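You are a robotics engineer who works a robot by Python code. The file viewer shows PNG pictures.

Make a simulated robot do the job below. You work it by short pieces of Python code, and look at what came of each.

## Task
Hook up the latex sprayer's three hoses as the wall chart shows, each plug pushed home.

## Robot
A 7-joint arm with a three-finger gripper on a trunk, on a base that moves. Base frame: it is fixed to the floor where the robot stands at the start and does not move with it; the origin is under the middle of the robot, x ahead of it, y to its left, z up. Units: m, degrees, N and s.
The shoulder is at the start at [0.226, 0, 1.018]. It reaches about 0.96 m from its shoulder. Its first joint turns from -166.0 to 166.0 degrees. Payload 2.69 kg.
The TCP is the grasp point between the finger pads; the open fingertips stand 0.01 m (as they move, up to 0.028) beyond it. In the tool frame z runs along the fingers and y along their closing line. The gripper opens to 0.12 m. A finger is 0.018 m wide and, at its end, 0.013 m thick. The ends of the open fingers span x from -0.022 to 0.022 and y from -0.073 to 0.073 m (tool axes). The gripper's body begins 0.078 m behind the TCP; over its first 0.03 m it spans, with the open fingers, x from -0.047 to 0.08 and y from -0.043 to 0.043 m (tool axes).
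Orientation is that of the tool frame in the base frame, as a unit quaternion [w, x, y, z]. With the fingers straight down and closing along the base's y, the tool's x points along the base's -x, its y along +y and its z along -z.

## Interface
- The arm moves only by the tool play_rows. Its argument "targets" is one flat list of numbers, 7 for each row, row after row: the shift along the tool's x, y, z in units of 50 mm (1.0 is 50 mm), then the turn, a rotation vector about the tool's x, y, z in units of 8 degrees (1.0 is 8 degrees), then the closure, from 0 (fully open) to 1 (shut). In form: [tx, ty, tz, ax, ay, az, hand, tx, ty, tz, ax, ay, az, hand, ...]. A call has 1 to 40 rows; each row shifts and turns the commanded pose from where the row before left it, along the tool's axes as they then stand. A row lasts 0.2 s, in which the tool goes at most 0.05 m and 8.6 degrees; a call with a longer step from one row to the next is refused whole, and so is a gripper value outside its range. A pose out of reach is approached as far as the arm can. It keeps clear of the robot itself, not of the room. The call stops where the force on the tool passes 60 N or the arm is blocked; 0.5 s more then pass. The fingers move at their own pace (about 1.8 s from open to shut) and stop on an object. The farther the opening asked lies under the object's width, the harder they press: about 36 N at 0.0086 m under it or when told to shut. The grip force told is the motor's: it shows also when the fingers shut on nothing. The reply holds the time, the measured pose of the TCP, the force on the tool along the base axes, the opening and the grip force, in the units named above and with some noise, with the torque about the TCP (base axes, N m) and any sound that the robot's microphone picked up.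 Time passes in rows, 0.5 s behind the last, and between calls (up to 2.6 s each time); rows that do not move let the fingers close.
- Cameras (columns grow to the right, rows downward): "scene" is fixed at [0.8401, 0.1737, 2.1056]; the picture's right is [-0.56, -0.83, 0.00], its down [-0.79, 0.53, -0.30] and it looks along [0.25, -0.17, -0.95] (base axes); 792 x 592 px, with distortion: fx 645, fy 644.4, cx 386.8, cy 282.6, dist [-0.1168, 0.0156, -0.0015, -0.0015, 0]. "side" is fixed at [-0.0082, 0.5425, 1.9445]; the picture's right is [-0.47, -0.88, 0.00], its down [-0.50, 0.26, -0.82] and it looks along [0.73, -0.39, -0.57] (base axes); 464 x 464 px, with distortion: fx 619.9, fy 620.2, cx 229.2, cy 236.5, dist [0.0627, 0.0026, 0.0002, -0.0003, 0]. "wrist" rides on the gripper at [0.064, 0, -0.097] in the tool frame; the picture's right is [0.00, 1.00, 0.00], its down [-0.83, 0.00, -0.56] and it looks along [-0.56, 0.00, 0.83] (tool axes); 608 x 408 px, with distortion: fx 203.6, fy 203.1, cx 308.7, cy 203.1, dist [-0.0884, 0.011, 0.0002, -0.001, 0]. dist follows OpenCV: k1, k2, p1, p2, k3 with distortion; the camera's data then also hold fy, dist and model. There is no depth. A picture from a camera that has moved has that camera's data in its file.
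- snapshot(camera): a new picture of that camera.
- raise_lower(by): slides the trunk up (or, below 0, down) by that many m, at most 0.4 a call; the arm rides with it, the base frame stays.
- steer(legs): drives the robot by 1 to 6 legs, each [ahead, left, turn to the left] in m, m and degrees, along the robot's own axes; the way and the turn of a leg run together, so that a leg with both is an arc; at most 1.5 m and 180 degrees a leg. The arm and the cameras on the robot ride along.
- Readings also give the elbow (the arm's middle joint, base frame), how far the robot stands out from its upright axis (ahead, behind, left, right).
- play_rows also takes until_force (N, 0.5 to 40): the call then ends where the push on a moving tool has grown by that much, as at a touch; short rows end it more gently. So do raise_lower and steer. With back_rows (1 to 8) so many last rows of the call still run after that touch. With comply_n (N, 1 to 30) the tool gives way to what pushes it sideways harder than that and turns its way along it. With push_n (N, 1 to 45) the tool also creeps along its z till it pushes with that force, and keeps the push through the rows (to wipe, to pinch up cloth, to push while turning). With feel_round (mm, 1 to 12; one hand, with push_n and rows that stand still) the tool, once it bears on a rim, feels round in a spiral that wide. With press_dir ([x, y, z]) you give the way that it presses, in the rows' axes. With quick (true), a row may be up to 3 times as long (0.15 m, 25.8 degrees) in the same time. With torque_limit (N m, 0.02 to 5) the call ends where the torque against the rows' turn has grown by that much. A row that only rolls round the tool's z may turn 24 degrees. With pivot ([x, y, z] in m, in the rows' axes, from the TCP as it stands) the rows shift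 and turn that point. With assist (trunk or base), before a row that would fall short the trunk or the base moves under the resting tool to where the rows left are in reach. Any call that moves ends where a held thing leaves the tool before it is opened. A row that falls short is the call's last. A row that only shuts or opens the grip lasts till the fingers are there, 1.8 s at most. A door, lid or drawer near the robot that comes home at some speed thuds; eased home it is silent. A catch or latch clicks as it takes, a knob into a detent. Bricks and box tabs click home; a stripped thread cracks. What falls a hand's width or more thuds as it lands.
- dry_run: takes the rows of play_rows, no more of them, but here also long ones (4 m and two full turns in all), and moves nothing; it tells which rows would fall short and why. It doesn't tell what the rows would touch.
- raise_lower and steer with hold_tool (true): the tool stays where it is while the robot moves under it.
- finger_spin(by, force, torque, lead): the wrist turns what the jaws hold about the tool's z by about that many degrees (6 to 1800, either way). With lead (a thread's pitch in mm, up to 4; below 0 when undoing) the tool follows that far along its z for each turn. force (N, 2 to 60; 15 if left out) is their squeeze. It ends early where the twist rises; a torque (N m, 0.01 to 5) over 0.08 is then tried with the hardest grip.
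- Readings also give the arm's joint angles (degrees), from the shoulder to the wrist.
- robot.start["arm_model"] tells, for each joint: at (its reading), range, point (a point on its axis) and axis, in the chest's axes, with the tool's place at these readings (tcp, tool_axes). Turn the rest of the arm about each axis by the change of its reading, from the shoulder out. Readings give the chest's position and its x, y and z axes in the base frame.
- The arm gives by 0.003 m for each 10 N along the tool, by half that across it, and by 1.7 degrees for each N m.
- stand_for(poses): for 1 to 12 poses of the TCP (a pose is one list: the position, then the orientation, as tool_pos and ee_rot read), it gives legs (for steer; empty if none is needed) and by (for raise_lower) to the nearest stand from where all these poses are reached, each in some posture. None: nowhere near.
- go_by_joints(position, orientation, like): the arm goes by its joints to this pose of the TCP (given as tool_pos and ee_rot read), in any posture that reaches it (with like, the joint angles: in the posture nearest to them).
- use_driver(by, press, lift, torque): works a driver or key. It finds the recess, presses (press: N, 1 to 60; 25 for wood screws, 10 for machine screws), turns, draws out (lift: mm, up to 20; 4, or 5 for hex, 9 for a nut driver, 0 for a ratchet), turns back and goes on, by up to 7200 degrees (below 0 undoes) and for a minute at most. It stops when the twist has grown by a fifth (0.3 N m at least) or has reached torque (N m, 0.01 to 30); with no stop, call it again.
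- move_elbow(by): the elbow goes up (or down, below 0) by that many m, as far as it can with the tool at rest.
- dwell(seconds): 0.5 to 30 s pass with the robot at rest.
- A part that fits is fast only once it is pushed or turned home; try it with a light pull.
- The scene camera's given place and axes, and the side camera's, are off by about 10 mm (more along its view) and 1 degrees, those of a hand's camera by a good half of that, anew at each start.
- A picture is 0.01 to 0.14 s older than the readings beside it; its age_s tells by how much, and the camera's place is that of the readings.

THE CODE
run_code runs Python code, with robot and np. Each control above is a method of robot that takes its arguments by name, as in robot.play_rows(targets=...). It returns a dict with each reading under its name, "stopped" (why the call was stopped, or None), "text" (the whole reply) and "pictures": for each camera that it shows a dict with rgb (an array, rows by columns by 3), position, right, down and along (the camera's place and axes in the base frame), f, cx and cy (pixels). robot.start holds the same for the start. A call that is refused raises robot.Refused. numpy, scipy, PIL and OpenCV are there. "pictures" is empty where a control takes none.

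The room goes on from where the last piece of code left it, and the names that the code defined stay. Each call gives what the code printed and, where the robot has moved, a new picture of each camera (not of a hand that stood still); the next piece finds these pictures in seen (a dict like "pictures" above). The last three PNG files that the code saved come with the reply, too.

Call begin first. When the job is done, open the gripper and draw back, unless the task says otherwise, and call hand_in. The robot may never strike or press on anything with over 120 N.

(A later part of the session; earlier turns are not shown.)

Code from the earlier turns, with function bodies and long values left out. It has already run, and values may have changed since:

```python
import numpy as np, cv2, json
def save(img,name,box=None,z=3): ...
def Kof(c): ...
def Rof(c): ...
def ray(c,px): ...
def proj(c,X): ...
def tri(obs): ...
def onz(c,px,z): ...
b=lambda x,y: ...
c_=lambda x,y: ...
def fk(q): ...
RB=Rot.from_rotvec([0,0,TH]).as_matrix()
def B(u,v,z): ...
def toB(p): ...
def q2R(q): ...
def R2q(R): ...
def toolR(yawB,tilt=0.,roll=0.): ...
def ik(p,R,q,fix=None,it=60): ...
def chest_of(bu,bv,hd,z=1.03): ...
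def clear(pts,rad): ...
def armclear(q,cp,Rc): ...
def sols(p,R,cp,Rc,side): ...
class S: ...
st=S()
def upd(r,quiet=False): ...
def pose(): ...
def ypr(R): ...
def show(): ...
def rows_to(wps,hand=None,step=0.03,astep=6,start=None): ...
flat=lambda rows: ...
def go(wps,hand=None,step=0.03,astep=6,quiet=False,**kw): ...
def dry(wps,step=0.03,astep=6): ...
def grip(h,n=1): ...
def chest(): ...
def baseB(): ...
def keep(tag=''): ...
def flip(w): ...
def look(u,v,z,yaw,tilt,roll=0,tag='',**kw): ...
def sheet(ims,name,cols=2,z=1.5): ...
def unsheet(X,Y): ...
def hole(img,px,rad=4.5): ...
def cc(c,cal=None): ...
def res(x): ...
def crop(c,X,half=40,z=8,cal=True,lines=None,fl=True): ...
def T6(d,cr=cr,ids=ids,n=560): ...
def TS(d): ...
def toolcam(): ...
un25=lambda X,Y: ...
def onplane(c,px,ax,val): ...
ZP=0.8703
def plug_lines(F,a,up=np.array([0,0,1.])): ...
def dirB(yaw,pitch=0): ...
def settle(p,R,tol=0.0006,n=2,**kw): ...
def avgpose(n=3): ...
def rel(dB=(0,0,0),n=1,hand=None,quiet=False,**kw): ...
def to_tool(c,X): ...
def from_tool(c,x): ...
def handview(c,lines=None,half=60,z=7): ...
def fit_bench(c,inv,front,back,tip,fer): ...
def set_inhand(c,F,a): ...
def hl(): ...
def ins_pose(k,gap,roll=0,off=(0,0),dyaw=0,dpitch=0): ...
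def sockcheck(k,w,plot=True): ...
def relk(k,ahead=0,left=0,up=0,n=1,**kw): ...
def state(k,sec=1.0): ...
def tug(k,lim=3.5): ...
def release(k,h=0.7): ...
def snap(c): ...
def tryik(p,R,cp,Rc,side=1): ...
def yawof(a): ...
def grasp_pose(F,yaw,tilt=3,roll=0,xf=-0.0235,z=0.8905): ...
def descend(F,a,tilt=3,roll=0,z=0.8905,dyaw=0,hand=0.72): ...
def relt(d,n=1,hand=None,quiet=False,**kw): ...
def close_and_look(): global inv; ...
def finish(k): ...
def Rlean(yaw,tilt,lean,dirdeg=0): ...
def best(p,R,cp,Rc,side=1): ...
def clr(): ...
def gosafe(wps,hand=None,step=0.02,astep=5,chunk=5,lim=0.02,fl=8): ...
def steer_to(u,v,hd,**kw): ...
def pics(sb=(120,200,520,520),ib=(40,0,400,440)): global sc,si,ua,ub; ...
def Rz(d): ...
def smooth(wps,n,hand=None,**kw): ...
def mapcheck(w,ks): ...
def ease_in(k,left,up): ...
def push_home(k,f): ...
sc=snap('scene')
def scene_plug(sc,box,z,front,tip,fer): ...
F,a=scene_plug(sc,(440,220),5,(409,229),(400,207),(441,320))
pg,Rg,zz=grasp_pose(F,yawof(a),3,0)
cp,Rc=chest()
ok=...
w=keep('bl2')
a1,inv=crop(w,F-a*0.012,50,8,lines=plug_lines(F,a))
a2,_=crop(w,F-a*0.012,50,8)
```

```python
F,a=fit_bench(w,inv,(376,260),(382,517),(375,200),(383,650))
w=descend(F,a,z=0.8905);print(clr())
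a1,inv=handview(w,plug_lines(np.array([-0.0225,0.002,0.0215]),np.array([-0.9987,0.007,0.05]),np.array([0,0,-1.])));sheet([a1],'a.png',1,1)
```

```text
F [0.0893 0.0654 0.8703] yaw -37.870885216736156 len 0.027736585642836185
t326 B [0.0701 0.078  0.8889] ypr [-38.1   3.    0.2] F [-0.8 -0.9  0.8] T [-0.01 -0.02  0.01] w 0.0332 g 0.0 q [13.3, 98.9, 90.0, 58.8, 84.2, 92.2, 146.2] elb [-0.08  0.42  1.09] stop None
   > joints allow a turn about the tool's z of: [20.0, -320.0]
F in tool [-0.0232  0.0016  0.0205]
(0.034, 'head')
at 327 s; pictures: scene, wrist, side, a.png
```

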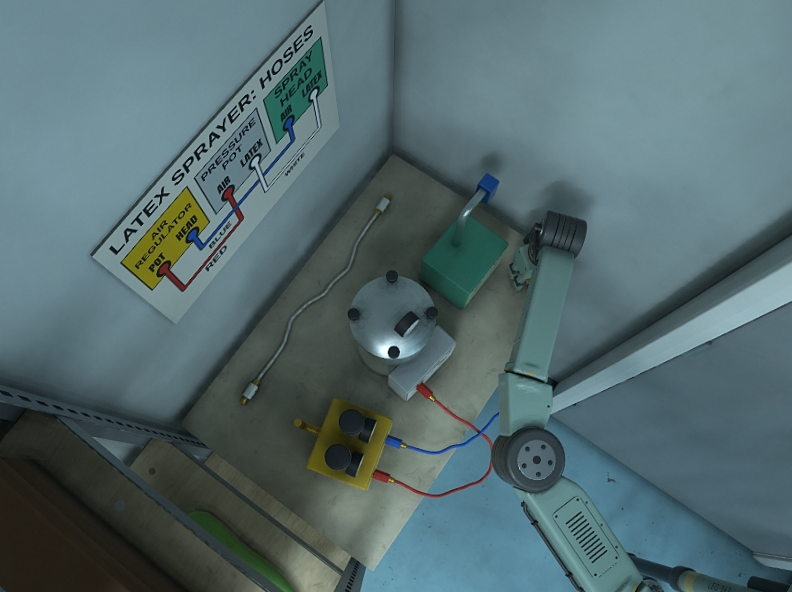

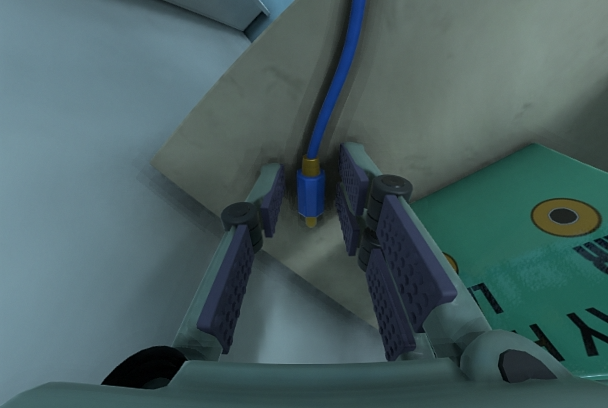

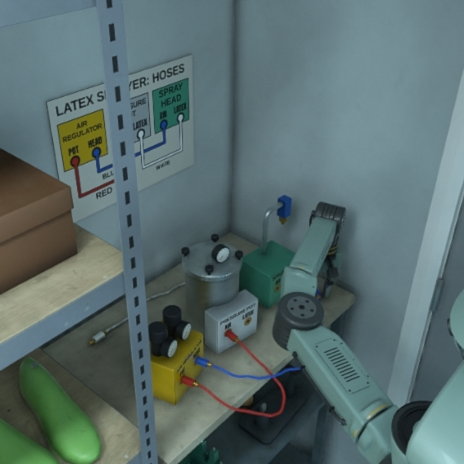

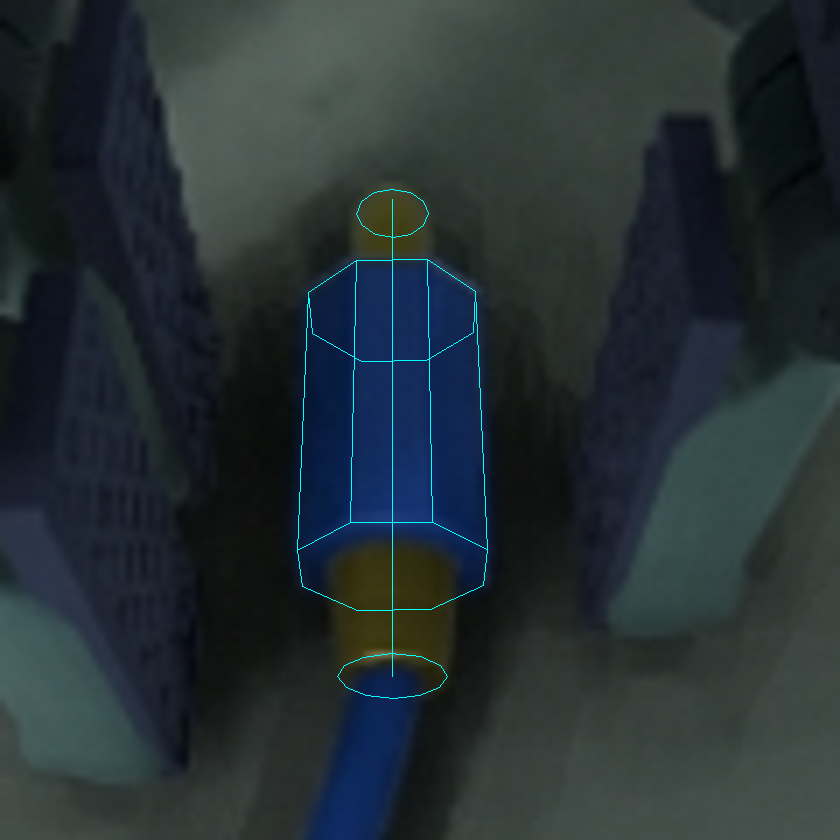

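```python
relt((0.0005,0,-0.0005),quiet=True)
wc=close_and_look()
```

```text
t327 B [0.0701 0.0781 0.889 ] ypr [-38.1   3.    0.2] F [ 0.2 -0.2  0.8] T [-0.02 -0.   -0.02] w 0.0191 g 0.5 q [13.3, 98.9, 90.0, 58.8, 84.2, 92.2, 146.2] elb [-0.08  0.42  1.09] stop None
   > mean force: [-0.04, 0.04, -0.25]
   > joints allow a turn about the tool's z of: [20.0, -320.0]
t328 B [0.0701 0.0781 0.889 ] ypr [-38.1   3.    0.2] F [-0.5 -0.5 -0.2] T [-0.01 -0.04 -0.02] w 0.0167 g 36.5 q [13.3, 98.9, 90.0, 58.8, 84.2, 92.2, 146.2] elb [-0.08  0.42  1.09] stop None
   > mean force: [0.17, 0.06, 0.0]
   > joints allow a turn about the tool's z of: [20.0, -320.0]
at 329 s; pictures: scene, wrist, side, a.png
```

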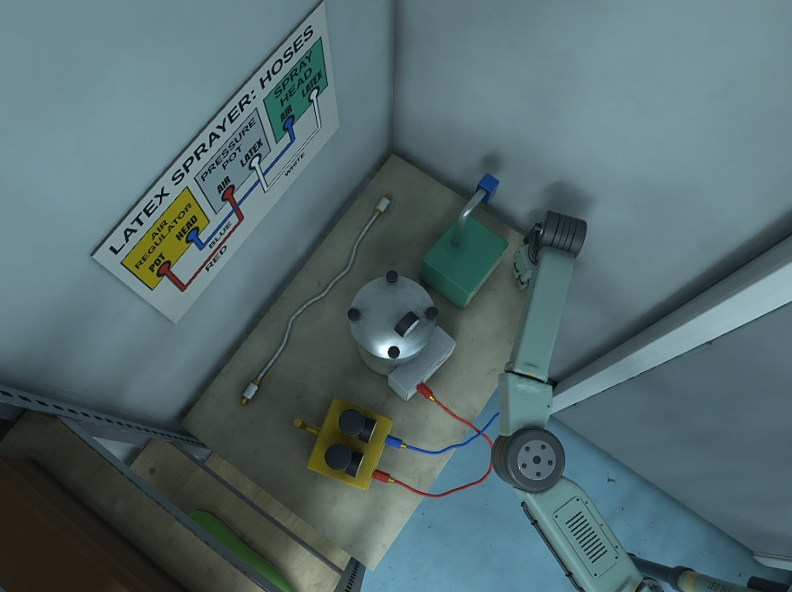

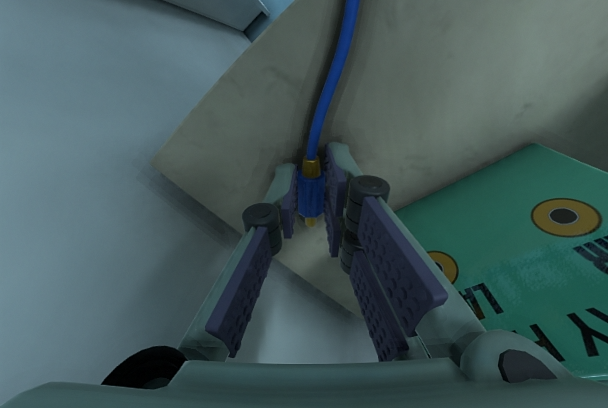

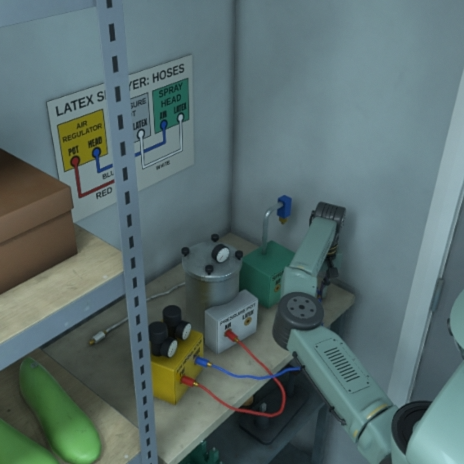

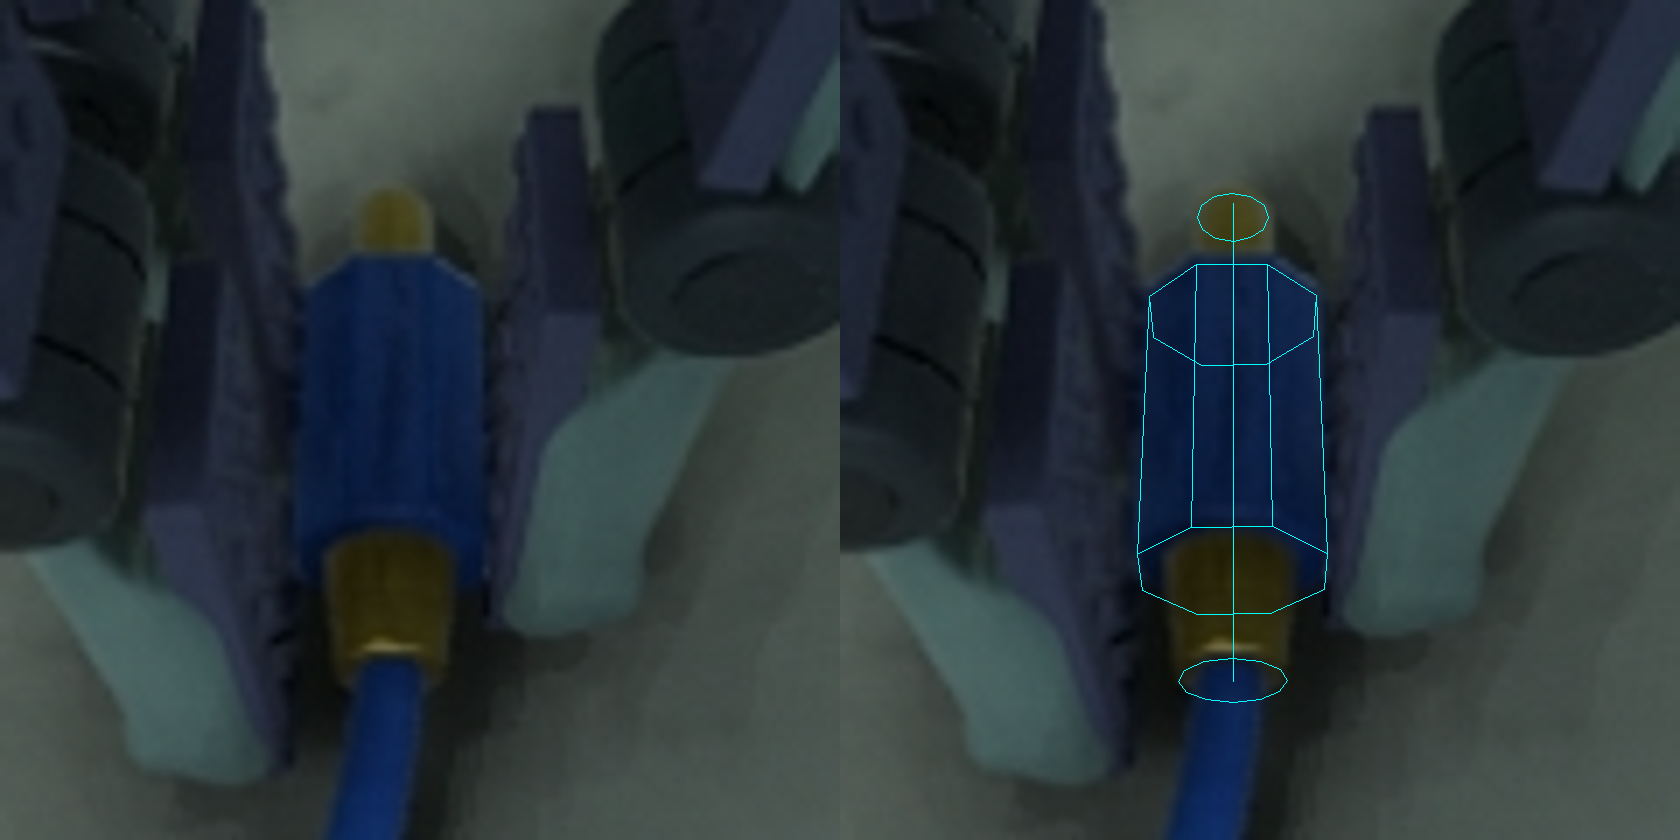

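```python
Fh,ah=fit_bench(wc,inv,(395,255),(393,520),(394,208),(392,675));set_inhand(wc,Fh,ah)
e1,e2=[toB(onz(cc(wc),p,0.862)) for p in [(533,143),(400,208)]];print(e1,e2,np.degrees(np.arctan2(-(e1-e2)[0],(e1-e2)[1])))
pi_,Ri=ins_pose(5,0.036)
rel((-0.006,0.004,0.045),5,quiet=True)
smooth([(B(0.06,0.15,0.945),toolR(-12,3)),(pi_,Ri)],25)
state(5);w=keep('s5pre');sockcheck(5,w)
sheet([handview(w,hl(),70,6)[0],handview(w,None,70,6)[0]],'a.png',2,1);save(flip(w),'b.png',None,2.5)
```

```text
F [0.0883 0.0664 0.8703] yaw -37.961175148607964 len 0.028009129405405446
in hand [-0.0219  0.0018  0.0204] [-0.9986  0.0033  0.0525]
[0.1412 0.2107 0.862 ] [0.1343 0.1154 0.862 ] -4.101135659121075
t337 B [0.0762 0.1801 0.9363] ypr [-4.3  2.9 -0.4] F [ 0.7 -0.1 -0.7] T [-0.02  0.02 -0.01] w 0.0167 g 35.7 q [-2.8, 103.9, 87.3, 75.2, 79.8, 94.7, 111.5] elb [-0.07  0.51  1.13] stop None
   > joints allow a turn about the tool's z of: [60.0, -290.0]
(0.057, 'head')
gap 0.0365 left 0.0001 up 0.0012 | force along -0.2 left -0.4 up -0.4 | w 0.0167
px pred [311.834  244.6846] seen [311.8 245.8] r 5.0 | seen-model [-0.     -0.      0.0012]
tip->seen socket: ahead 0.0211 left 0.0012 up 0.0008 | model: left 0.0012 up -0.0004 | yaw err -0.4 pitch -0.1
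at 338 s; pictures: scene, wrist, side, a.png, b.png
```

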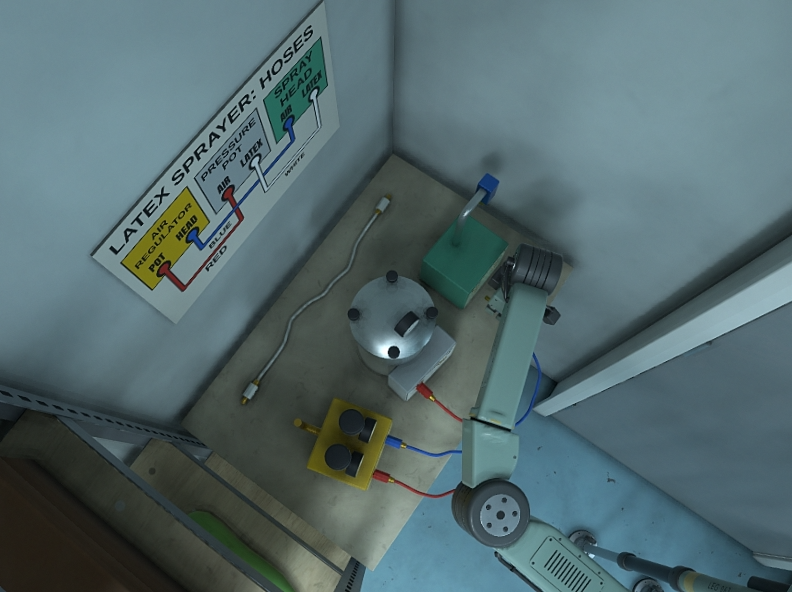

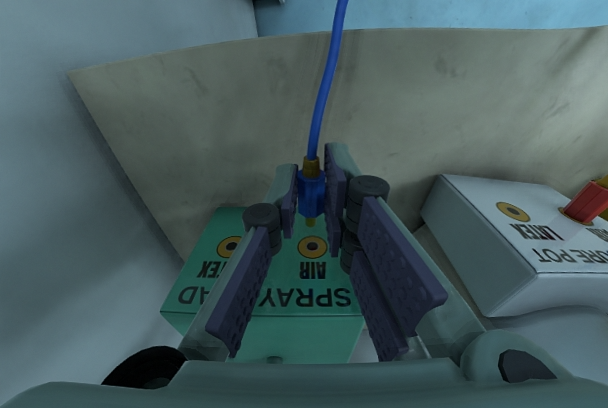

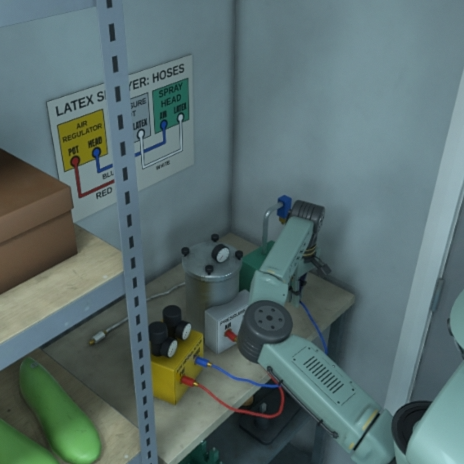

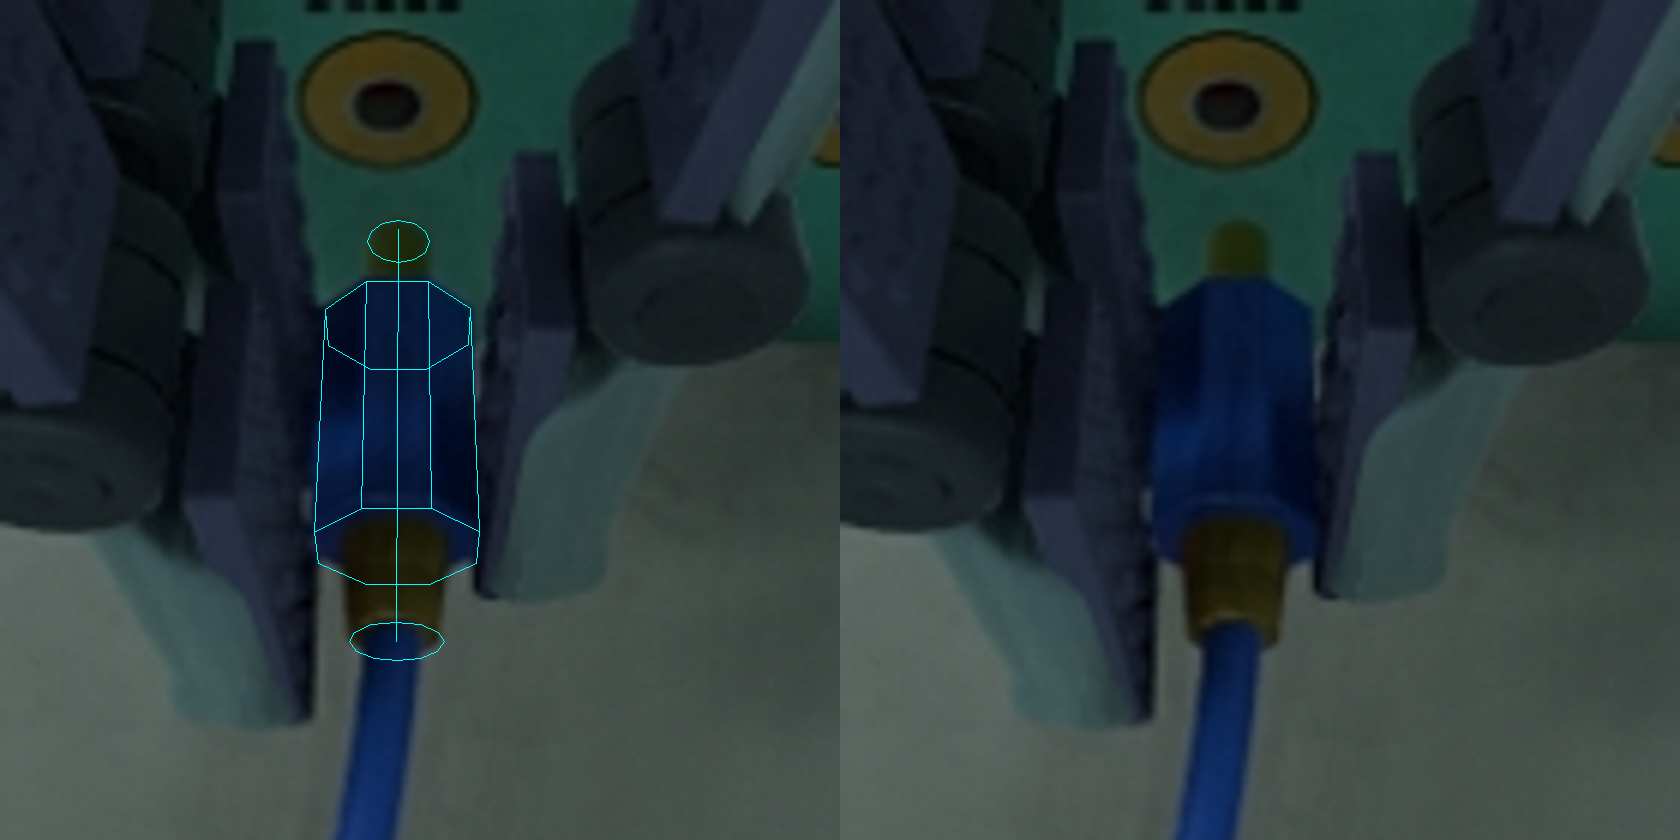

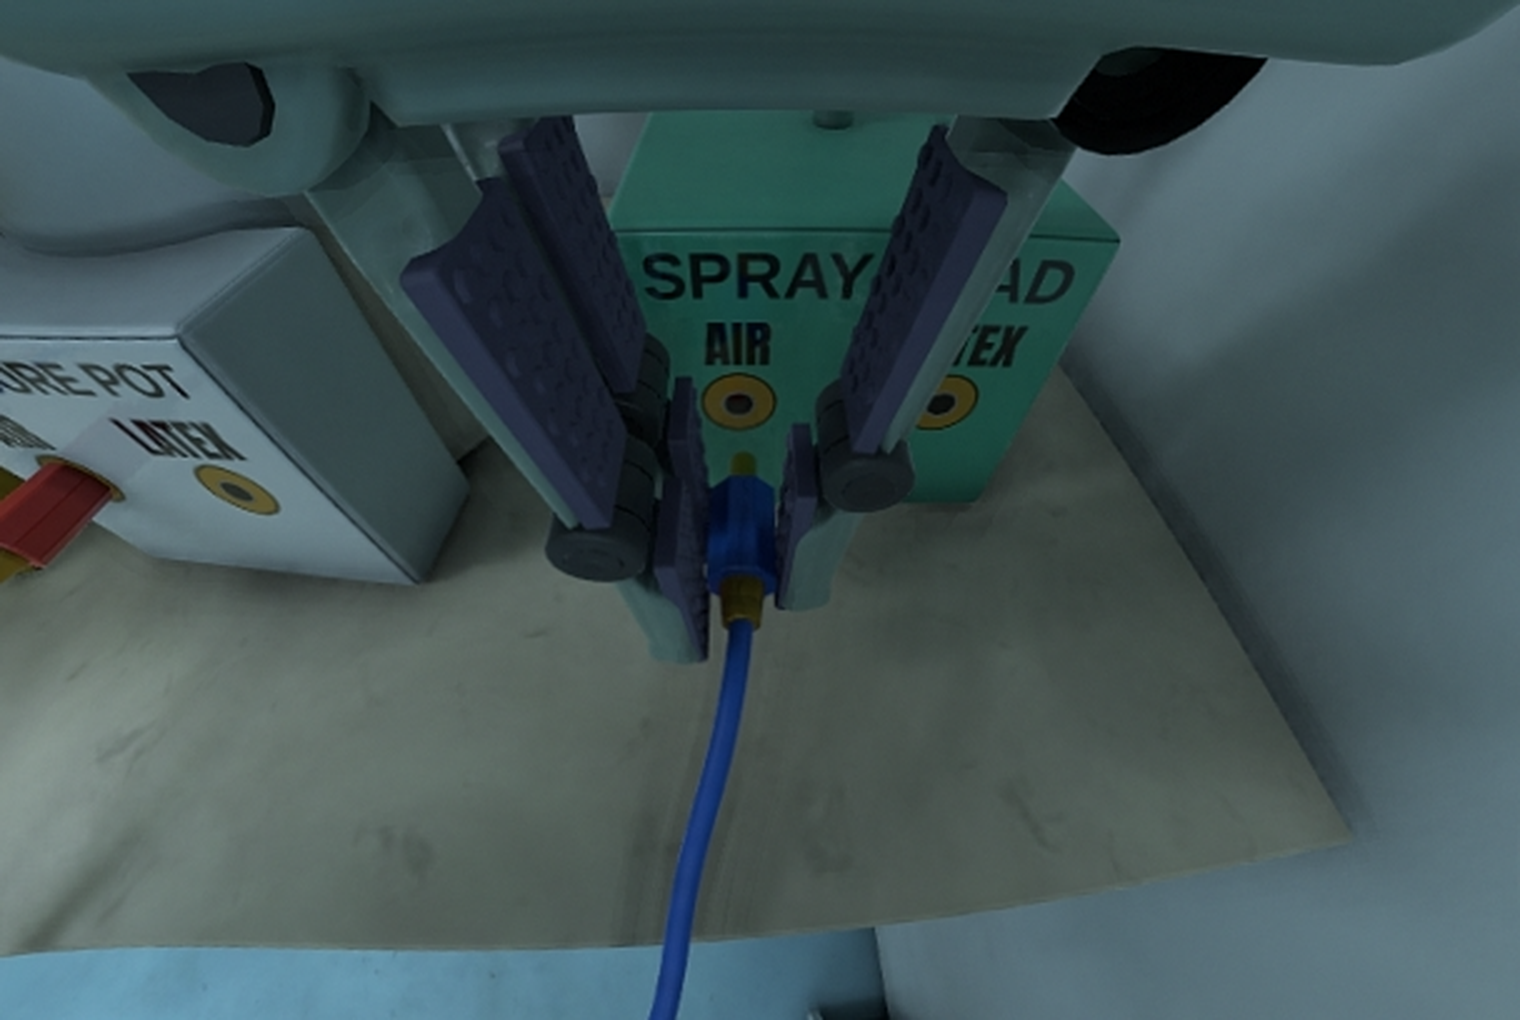

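```python
g,f=ease_in(5,0.001,0.0)
if g<0.008:
    ok=push_home(5,f);print(ok)
```

```text
gap 0.0200 left 0.0012 up -0.0006 | force along -0.2 left -0.1 up -0.6 | w 0.0167
px pred [309.6535 233.9954] seen [309.6 232.6] r 5.0 | seen-model [-0.     -0.     -0.0014]
tip->seen socket: ahead 0.0071 left -0.0004 up 0.0003 | model: left -0.0004 up 0.0017 | yaw err -0.4 pitch -0.1
t343 B [0.0995 0.1786 0.9324] ypr [-4.4  2.4 -0.2] F [-1.7 -0.8  0.4] T [-0.01  0.01  0.01] w 0.0167 g 35.8 q [-0.8, 103.4, 88.0, 69.0, 80.2, 95.2, 115.7] elb [-0.07  0.5   1.12] stop stopped in row 11: the force on the tool changed by as much as was asked; the commanded pose now lies on the row's line, as far along as the tool got
   > joints allow a turn about the tool's z of: [50.0, -290.0]
   > stopped in row 11: the force on the tool changed by as much as was asked; the commanded pose now lies on the row's line, as far along as the tool got
gap 0.0134 left 0.0003 up -0.0028 | force along -1.0 left -0.1 up -0.2 | w 0.0167
at 344 s; pictures: scene, wrist, side, a.png
```

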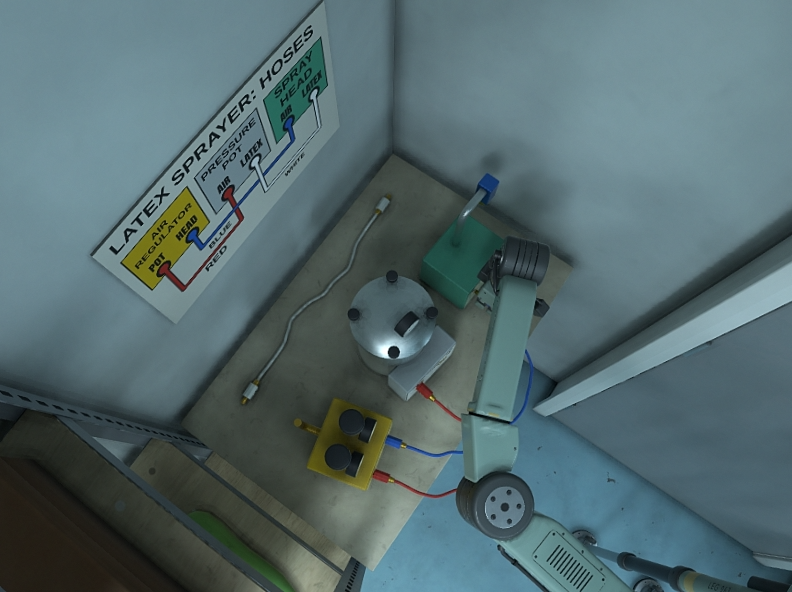

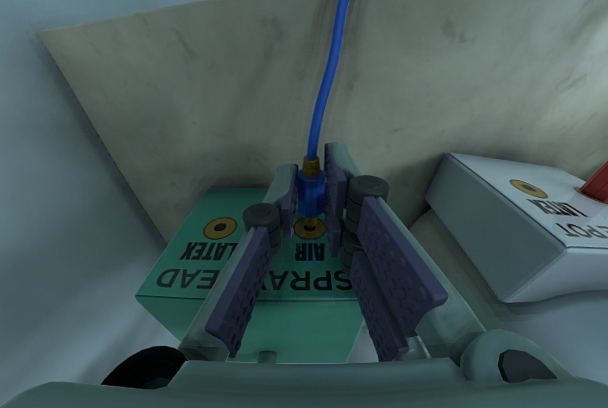

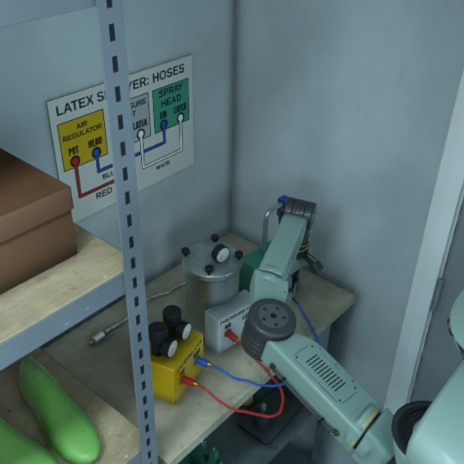

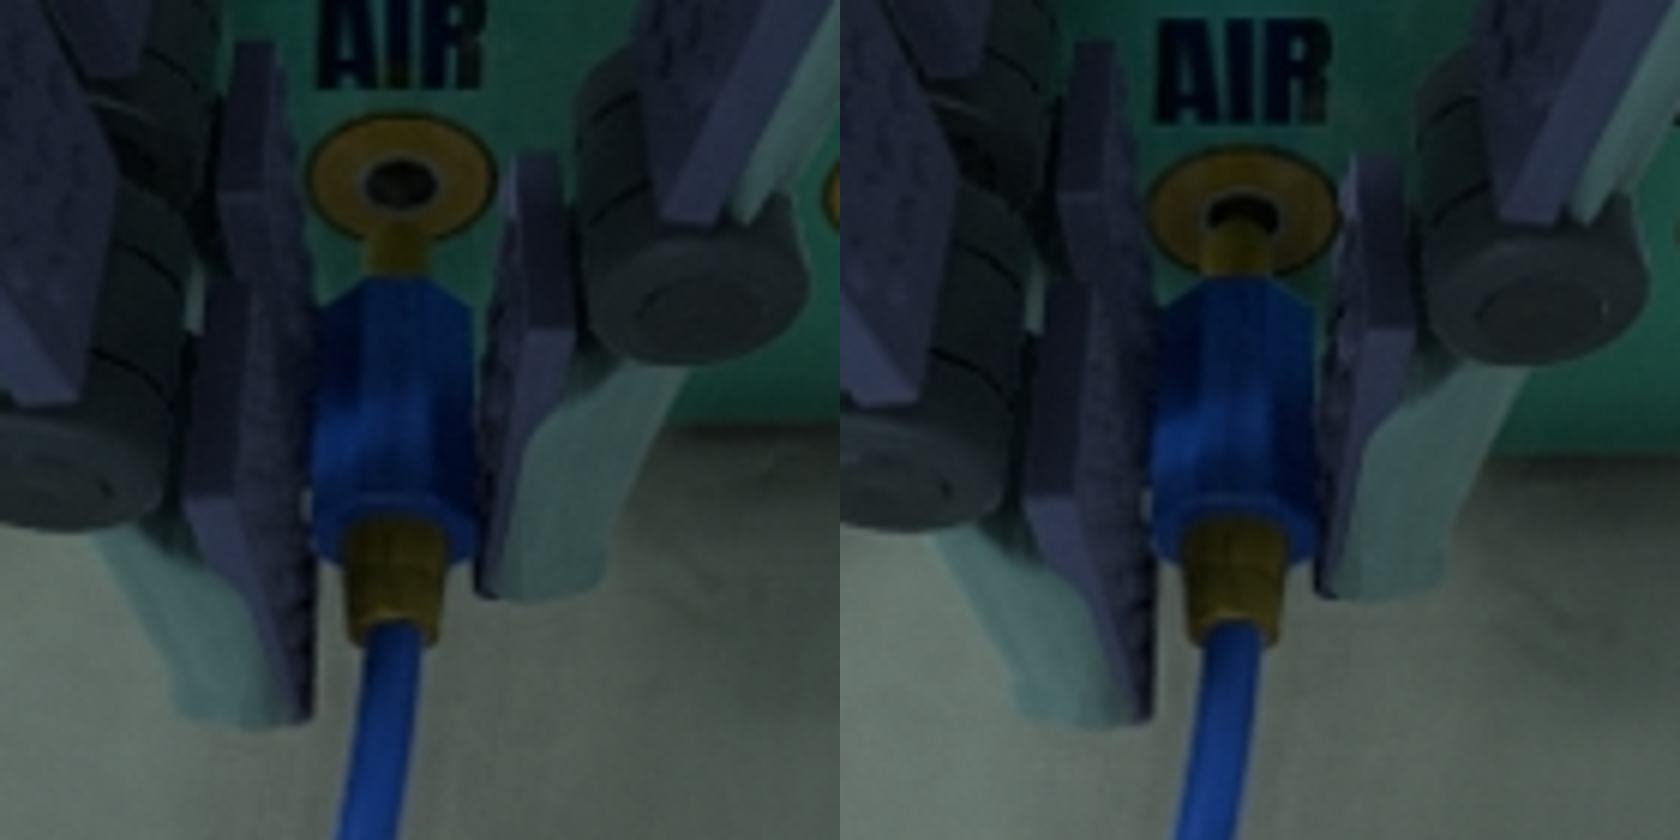

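```python
relk(5,-0.003,0,0,2,quiet=True);relk(5,0,-0.0003,0.0026,2,quiet=True)
state(5);w=keep('near');i1=handview(w,None,70,6)[0]
r=relk(5,0.018,0,0,18,until_force=6)
g,f=state(5);w=keep('in');sheet([i1,handview(w,None,70,6)[0]],'a.png',2,1)
```

```text
gap 0.0183 left 0.0004 up 0.0017 | force along -0.0 left -0.1 up -0.3 | w 0.0167
t350 B [0.1052 0.1797 0.9362] ypr [-3.9  2.7 -0.1] F [ 0.2 -0.5  1.2] T [-0.01 -0.04  0.03] w 0.0167 g 35.8 q [0.3, 103.6, 88.3, 66.6, 80.5, 95.7, 116.7] elb [-0.07  0.5   1.12] stop stopped in row 14: the force on the tool changed by as much as was asked; the commanded pose now lies on the row's line, as far along as the tool got
   > joints allow a turn about the tool's z of: [50.0, -290.0]
   > stopped in row 14: the force on the tool changed by as much as was asked; the commanded pose now lies on the row's line, as far along as the tool got
gap 0.0077 left 0.0019 up 0.0010 | force along 0.9 left -0.4 up 0.1 | w 0.0167
at 351 s; pictures: scene, wrist, side, a.png
```

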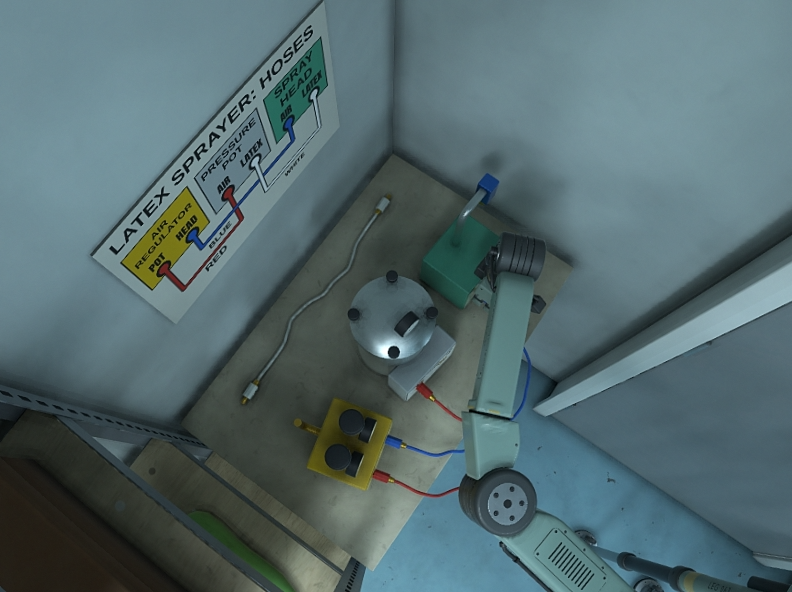

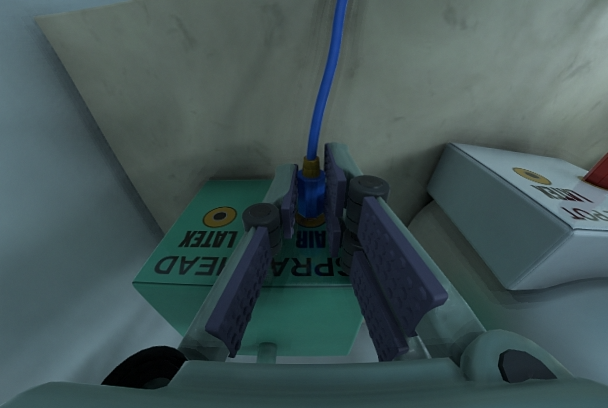

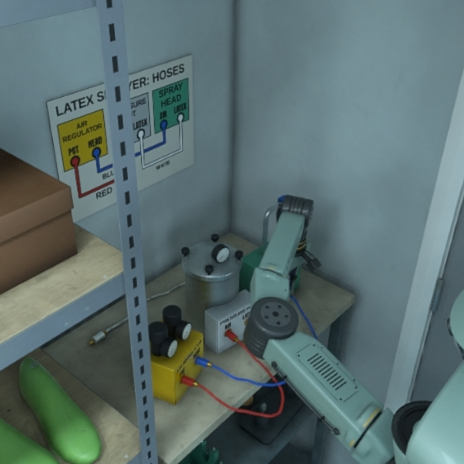

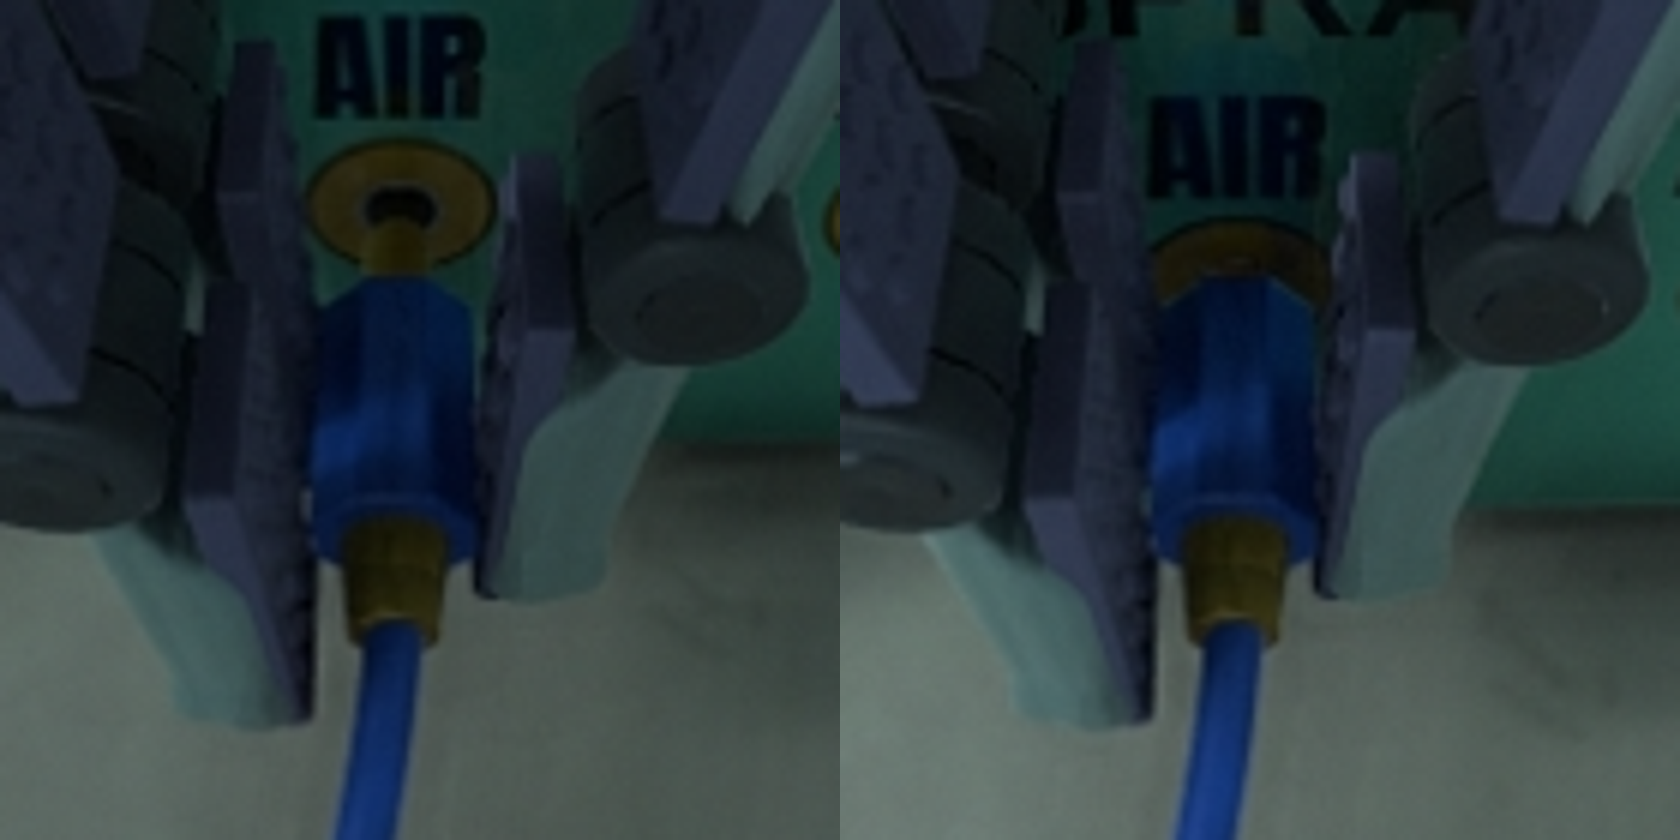

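```python
def finish(k,g0):
    relk(k,-0.003,0,0,3,quiet=True)
    for i in range(9):
        relk(k,-0.0008,0,0,1,quiet=True)
        if 'heard' in st.r['text']: show()
        g,f=state(k,0.5)
        if f[0]>4.5 or g>g0+0.003: break
    relk(k,0.003,0,0,3,quiet=True)
    if 'heard' in st.r['text']: show()
    g2,f2=state(k)
    if f[0]>3 and g<g0+0.002 and g2<g0+0.002:
        release(k,0.73);return True
    print('NOT FAST');return False
def push_home(k,f):
    relk(k,0,float(np.clip(f[1]/4000,-.001,.001)),float(np.clip(f[2]/4000,-.001,.001)),1,quiet=True)
    r=relk(k,0.0115,0,0,23,until_force=25);sn='snap' in r['text']
    g,f=state(k);w=keep('home');i1=handview(w,None,70,6)[0]
    ok=False
    if sn and f[0]<-8: ok=finish(k,g)
    w=keep('done');sheet([i1,handview(w,None,70,6)[0]],'a.png',2,1);return ok
print(push_home(5,f))
```

```text
t356 B [0.1127 0.1781 0.9374] ypr [-3.9  1.9  0.3] F [-15.6   4.6  -1.5] T [0.06 0.28 0.12] w 0.0167 g 35.9 q [1.7, 103.4, 88.7, 63.2, 80.3, 96.5, 118.7] elb [-0.08  0.49  1.12] stop None
   > joints allow a turn about the tool's z of: [50.0, -300.0]
   > heard: snap
gap 0.0003 left 0.0010 up 0.0020 | force along -16.5 left 4.6 up -0.6 | w 0.0167
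gap 0.0003 left 0.0010 up 0.0018 | force along -4.3 left 0.3 up -0.3 | w 0.0167
gap 0.0003 left 0.0011 up 0.0018 | force along -2.4 left -1.2 up 0.1 | w 0.0167
gap 0.0003 left 0.0010 up 0.0017 | force along -0.5 left -1.0 up -0.5 | w 0.0167
gap 0.0011 left 0.0020 up 0.0022 | force along 3.4 left -0.7 up -0.1 | w 0.0167
gap 0.0011 left 0.0020 up 0.0022 | force along 3.9 left -0.7 up -0.2 | w 0.0167
gap 0.0011 left 0.0021 up 0.0021 | force along 7.3 left -1.7 up 0.2 | w 0.0167
gap 0.0010 left 0.0020 up 0.0022 | force along -0.6 left 0.0 up -0.2 | w 0.0167
t366 B [0.1118 0.1794 0.9375] ypr [-3.9  2.8  0. ] F [-1.9 -0.8  0.3] T [0.   0.06 0.  ] w 0.0321 g 0.1 q [0.7, 103.5, 88.5, 65.2, 80.8, 95.5, 117.8] elb [-0.08  0.49  1.12] stop None
   > mean force: [-1.12, -1.5, 0.08]
   > joints allow a turn about the tool's z of: [50.0, -300.0]
t368 B [0.0935 0.1794 0.9817] ypr [-3.9  3.  -0.1] F [0.2 0.2 0. ] T [ 0.02 -0.06  0.  ] w 0.0321 g 0.0 q [0.1, 107.1, 86.0, 67.0, 78.3, 98.8, 115.7] elb [-0.08  0.49  1.14] stop None
   > joints allow a turn about the tool's z of: [50.0, -290.0]
True
at 368 s; pictures: scene, wrist, side, a.png
```

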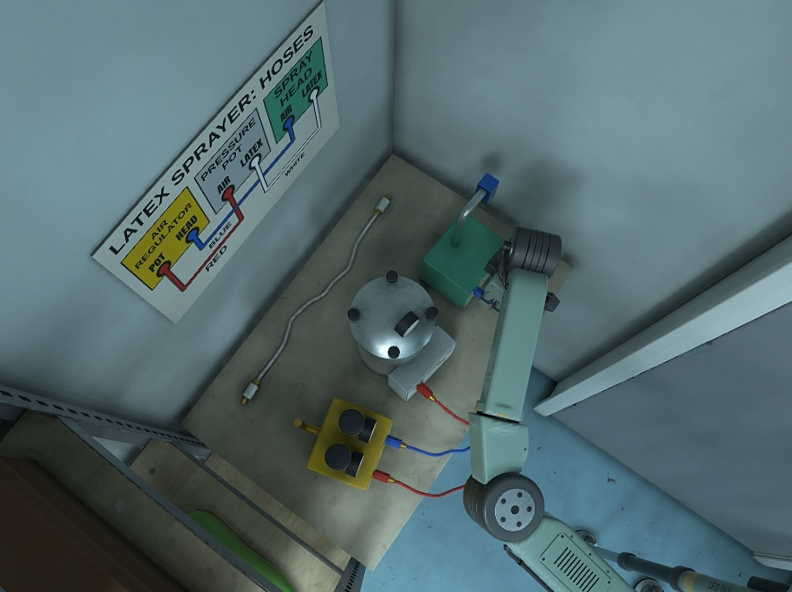

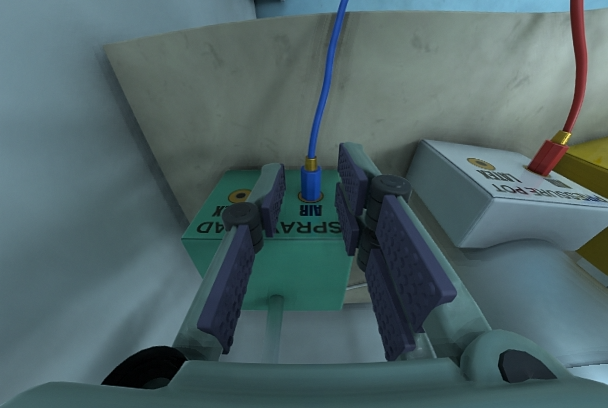

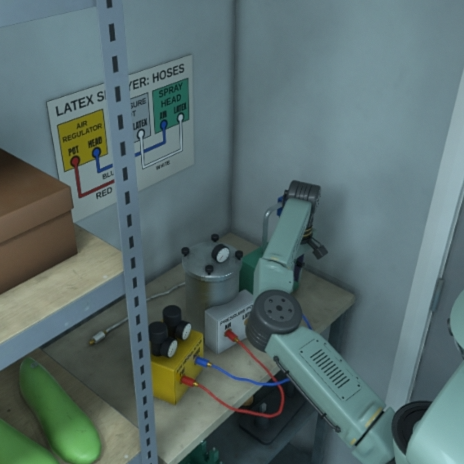

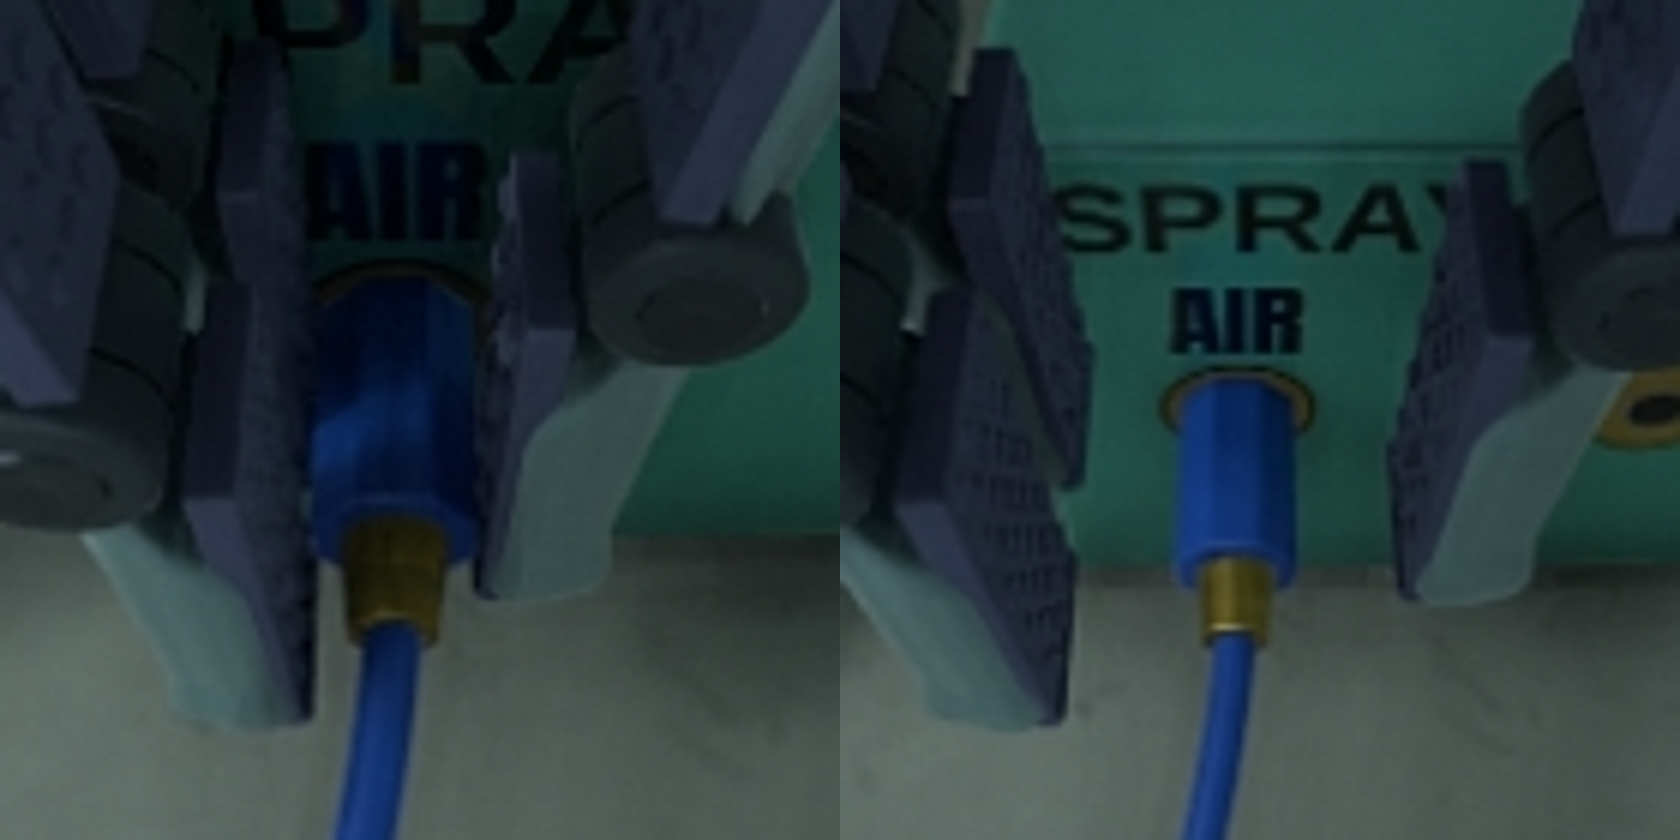

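```python
ok=gosafe([(B(0.04,0.20,1.03),toolR(0,8)),(B(0.03,0.36,1.08),toolR(20,15)),(B(0.04,0.45,1.135),Rlean(50,3,30))],hand=0.7,chunk=6)
if ok:
    steer_to(-0.485,0.465,-21,hold_tool=True)
    r=upd(robot.move_elbow(by=0.08));print(clr())
```

```text
[0.038 0.237 1.041] [-13. 114.  79.  88.  75. 100.  99.] elb [-0.1   0.57  1.19] (0.088, 'pot') F 0.5
   [0.033 0.342 1.072] [-30. 118.  73.  99.  74. 102.  89.] elb [-0.14  0.66  1.22] (0.08, 'shelf') F 0.2
   [0.038 0.417 1.113] [-45. 116.  62. 108.  80.  99.  72.] elb [-0.18  0.73  1.21] (0.098, 'shelf') F 1.0
   [0.041 0.449 1.136] [-51. 116.  57. 112.  84.  98.  62.] elb [-0.21  0.76  1.21] (0.113, 'shelf') F 0.5
t382 B [0.0453 0.4471 1.1359] ypr [ 45.8  23.3 -22.5] F [-0.7  0.1 -0.1] T [-0.    0.02 -0.01] w 0.0356 g 0.1 q [-97.9, 99.2, 31.6, 131.2, 71.6, 111.5, 69.5] elb [-0.17  0.72  1.12] stop None
base (array([-0.4775,  0.4606]), -21.3) (0.096, 'shelf')
t383 B [0.0454 0.4469 1.1357] ypr [ 45.9  23.3 -22.4] F [-0.4  0.3  0.1] T [-0.02  0.01  0.04] w 0.0356 g 0.0 q [-112.2, 108.7, 35.8, 131.0, 65.4, 96.1, 75.8] elb [-0.26  0.71  1.18] stop None
   > out of reach, approached as far as the arm can: row 1
(0.155, 'pot')
at 383 s; pictures: scene, wrist, side
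```

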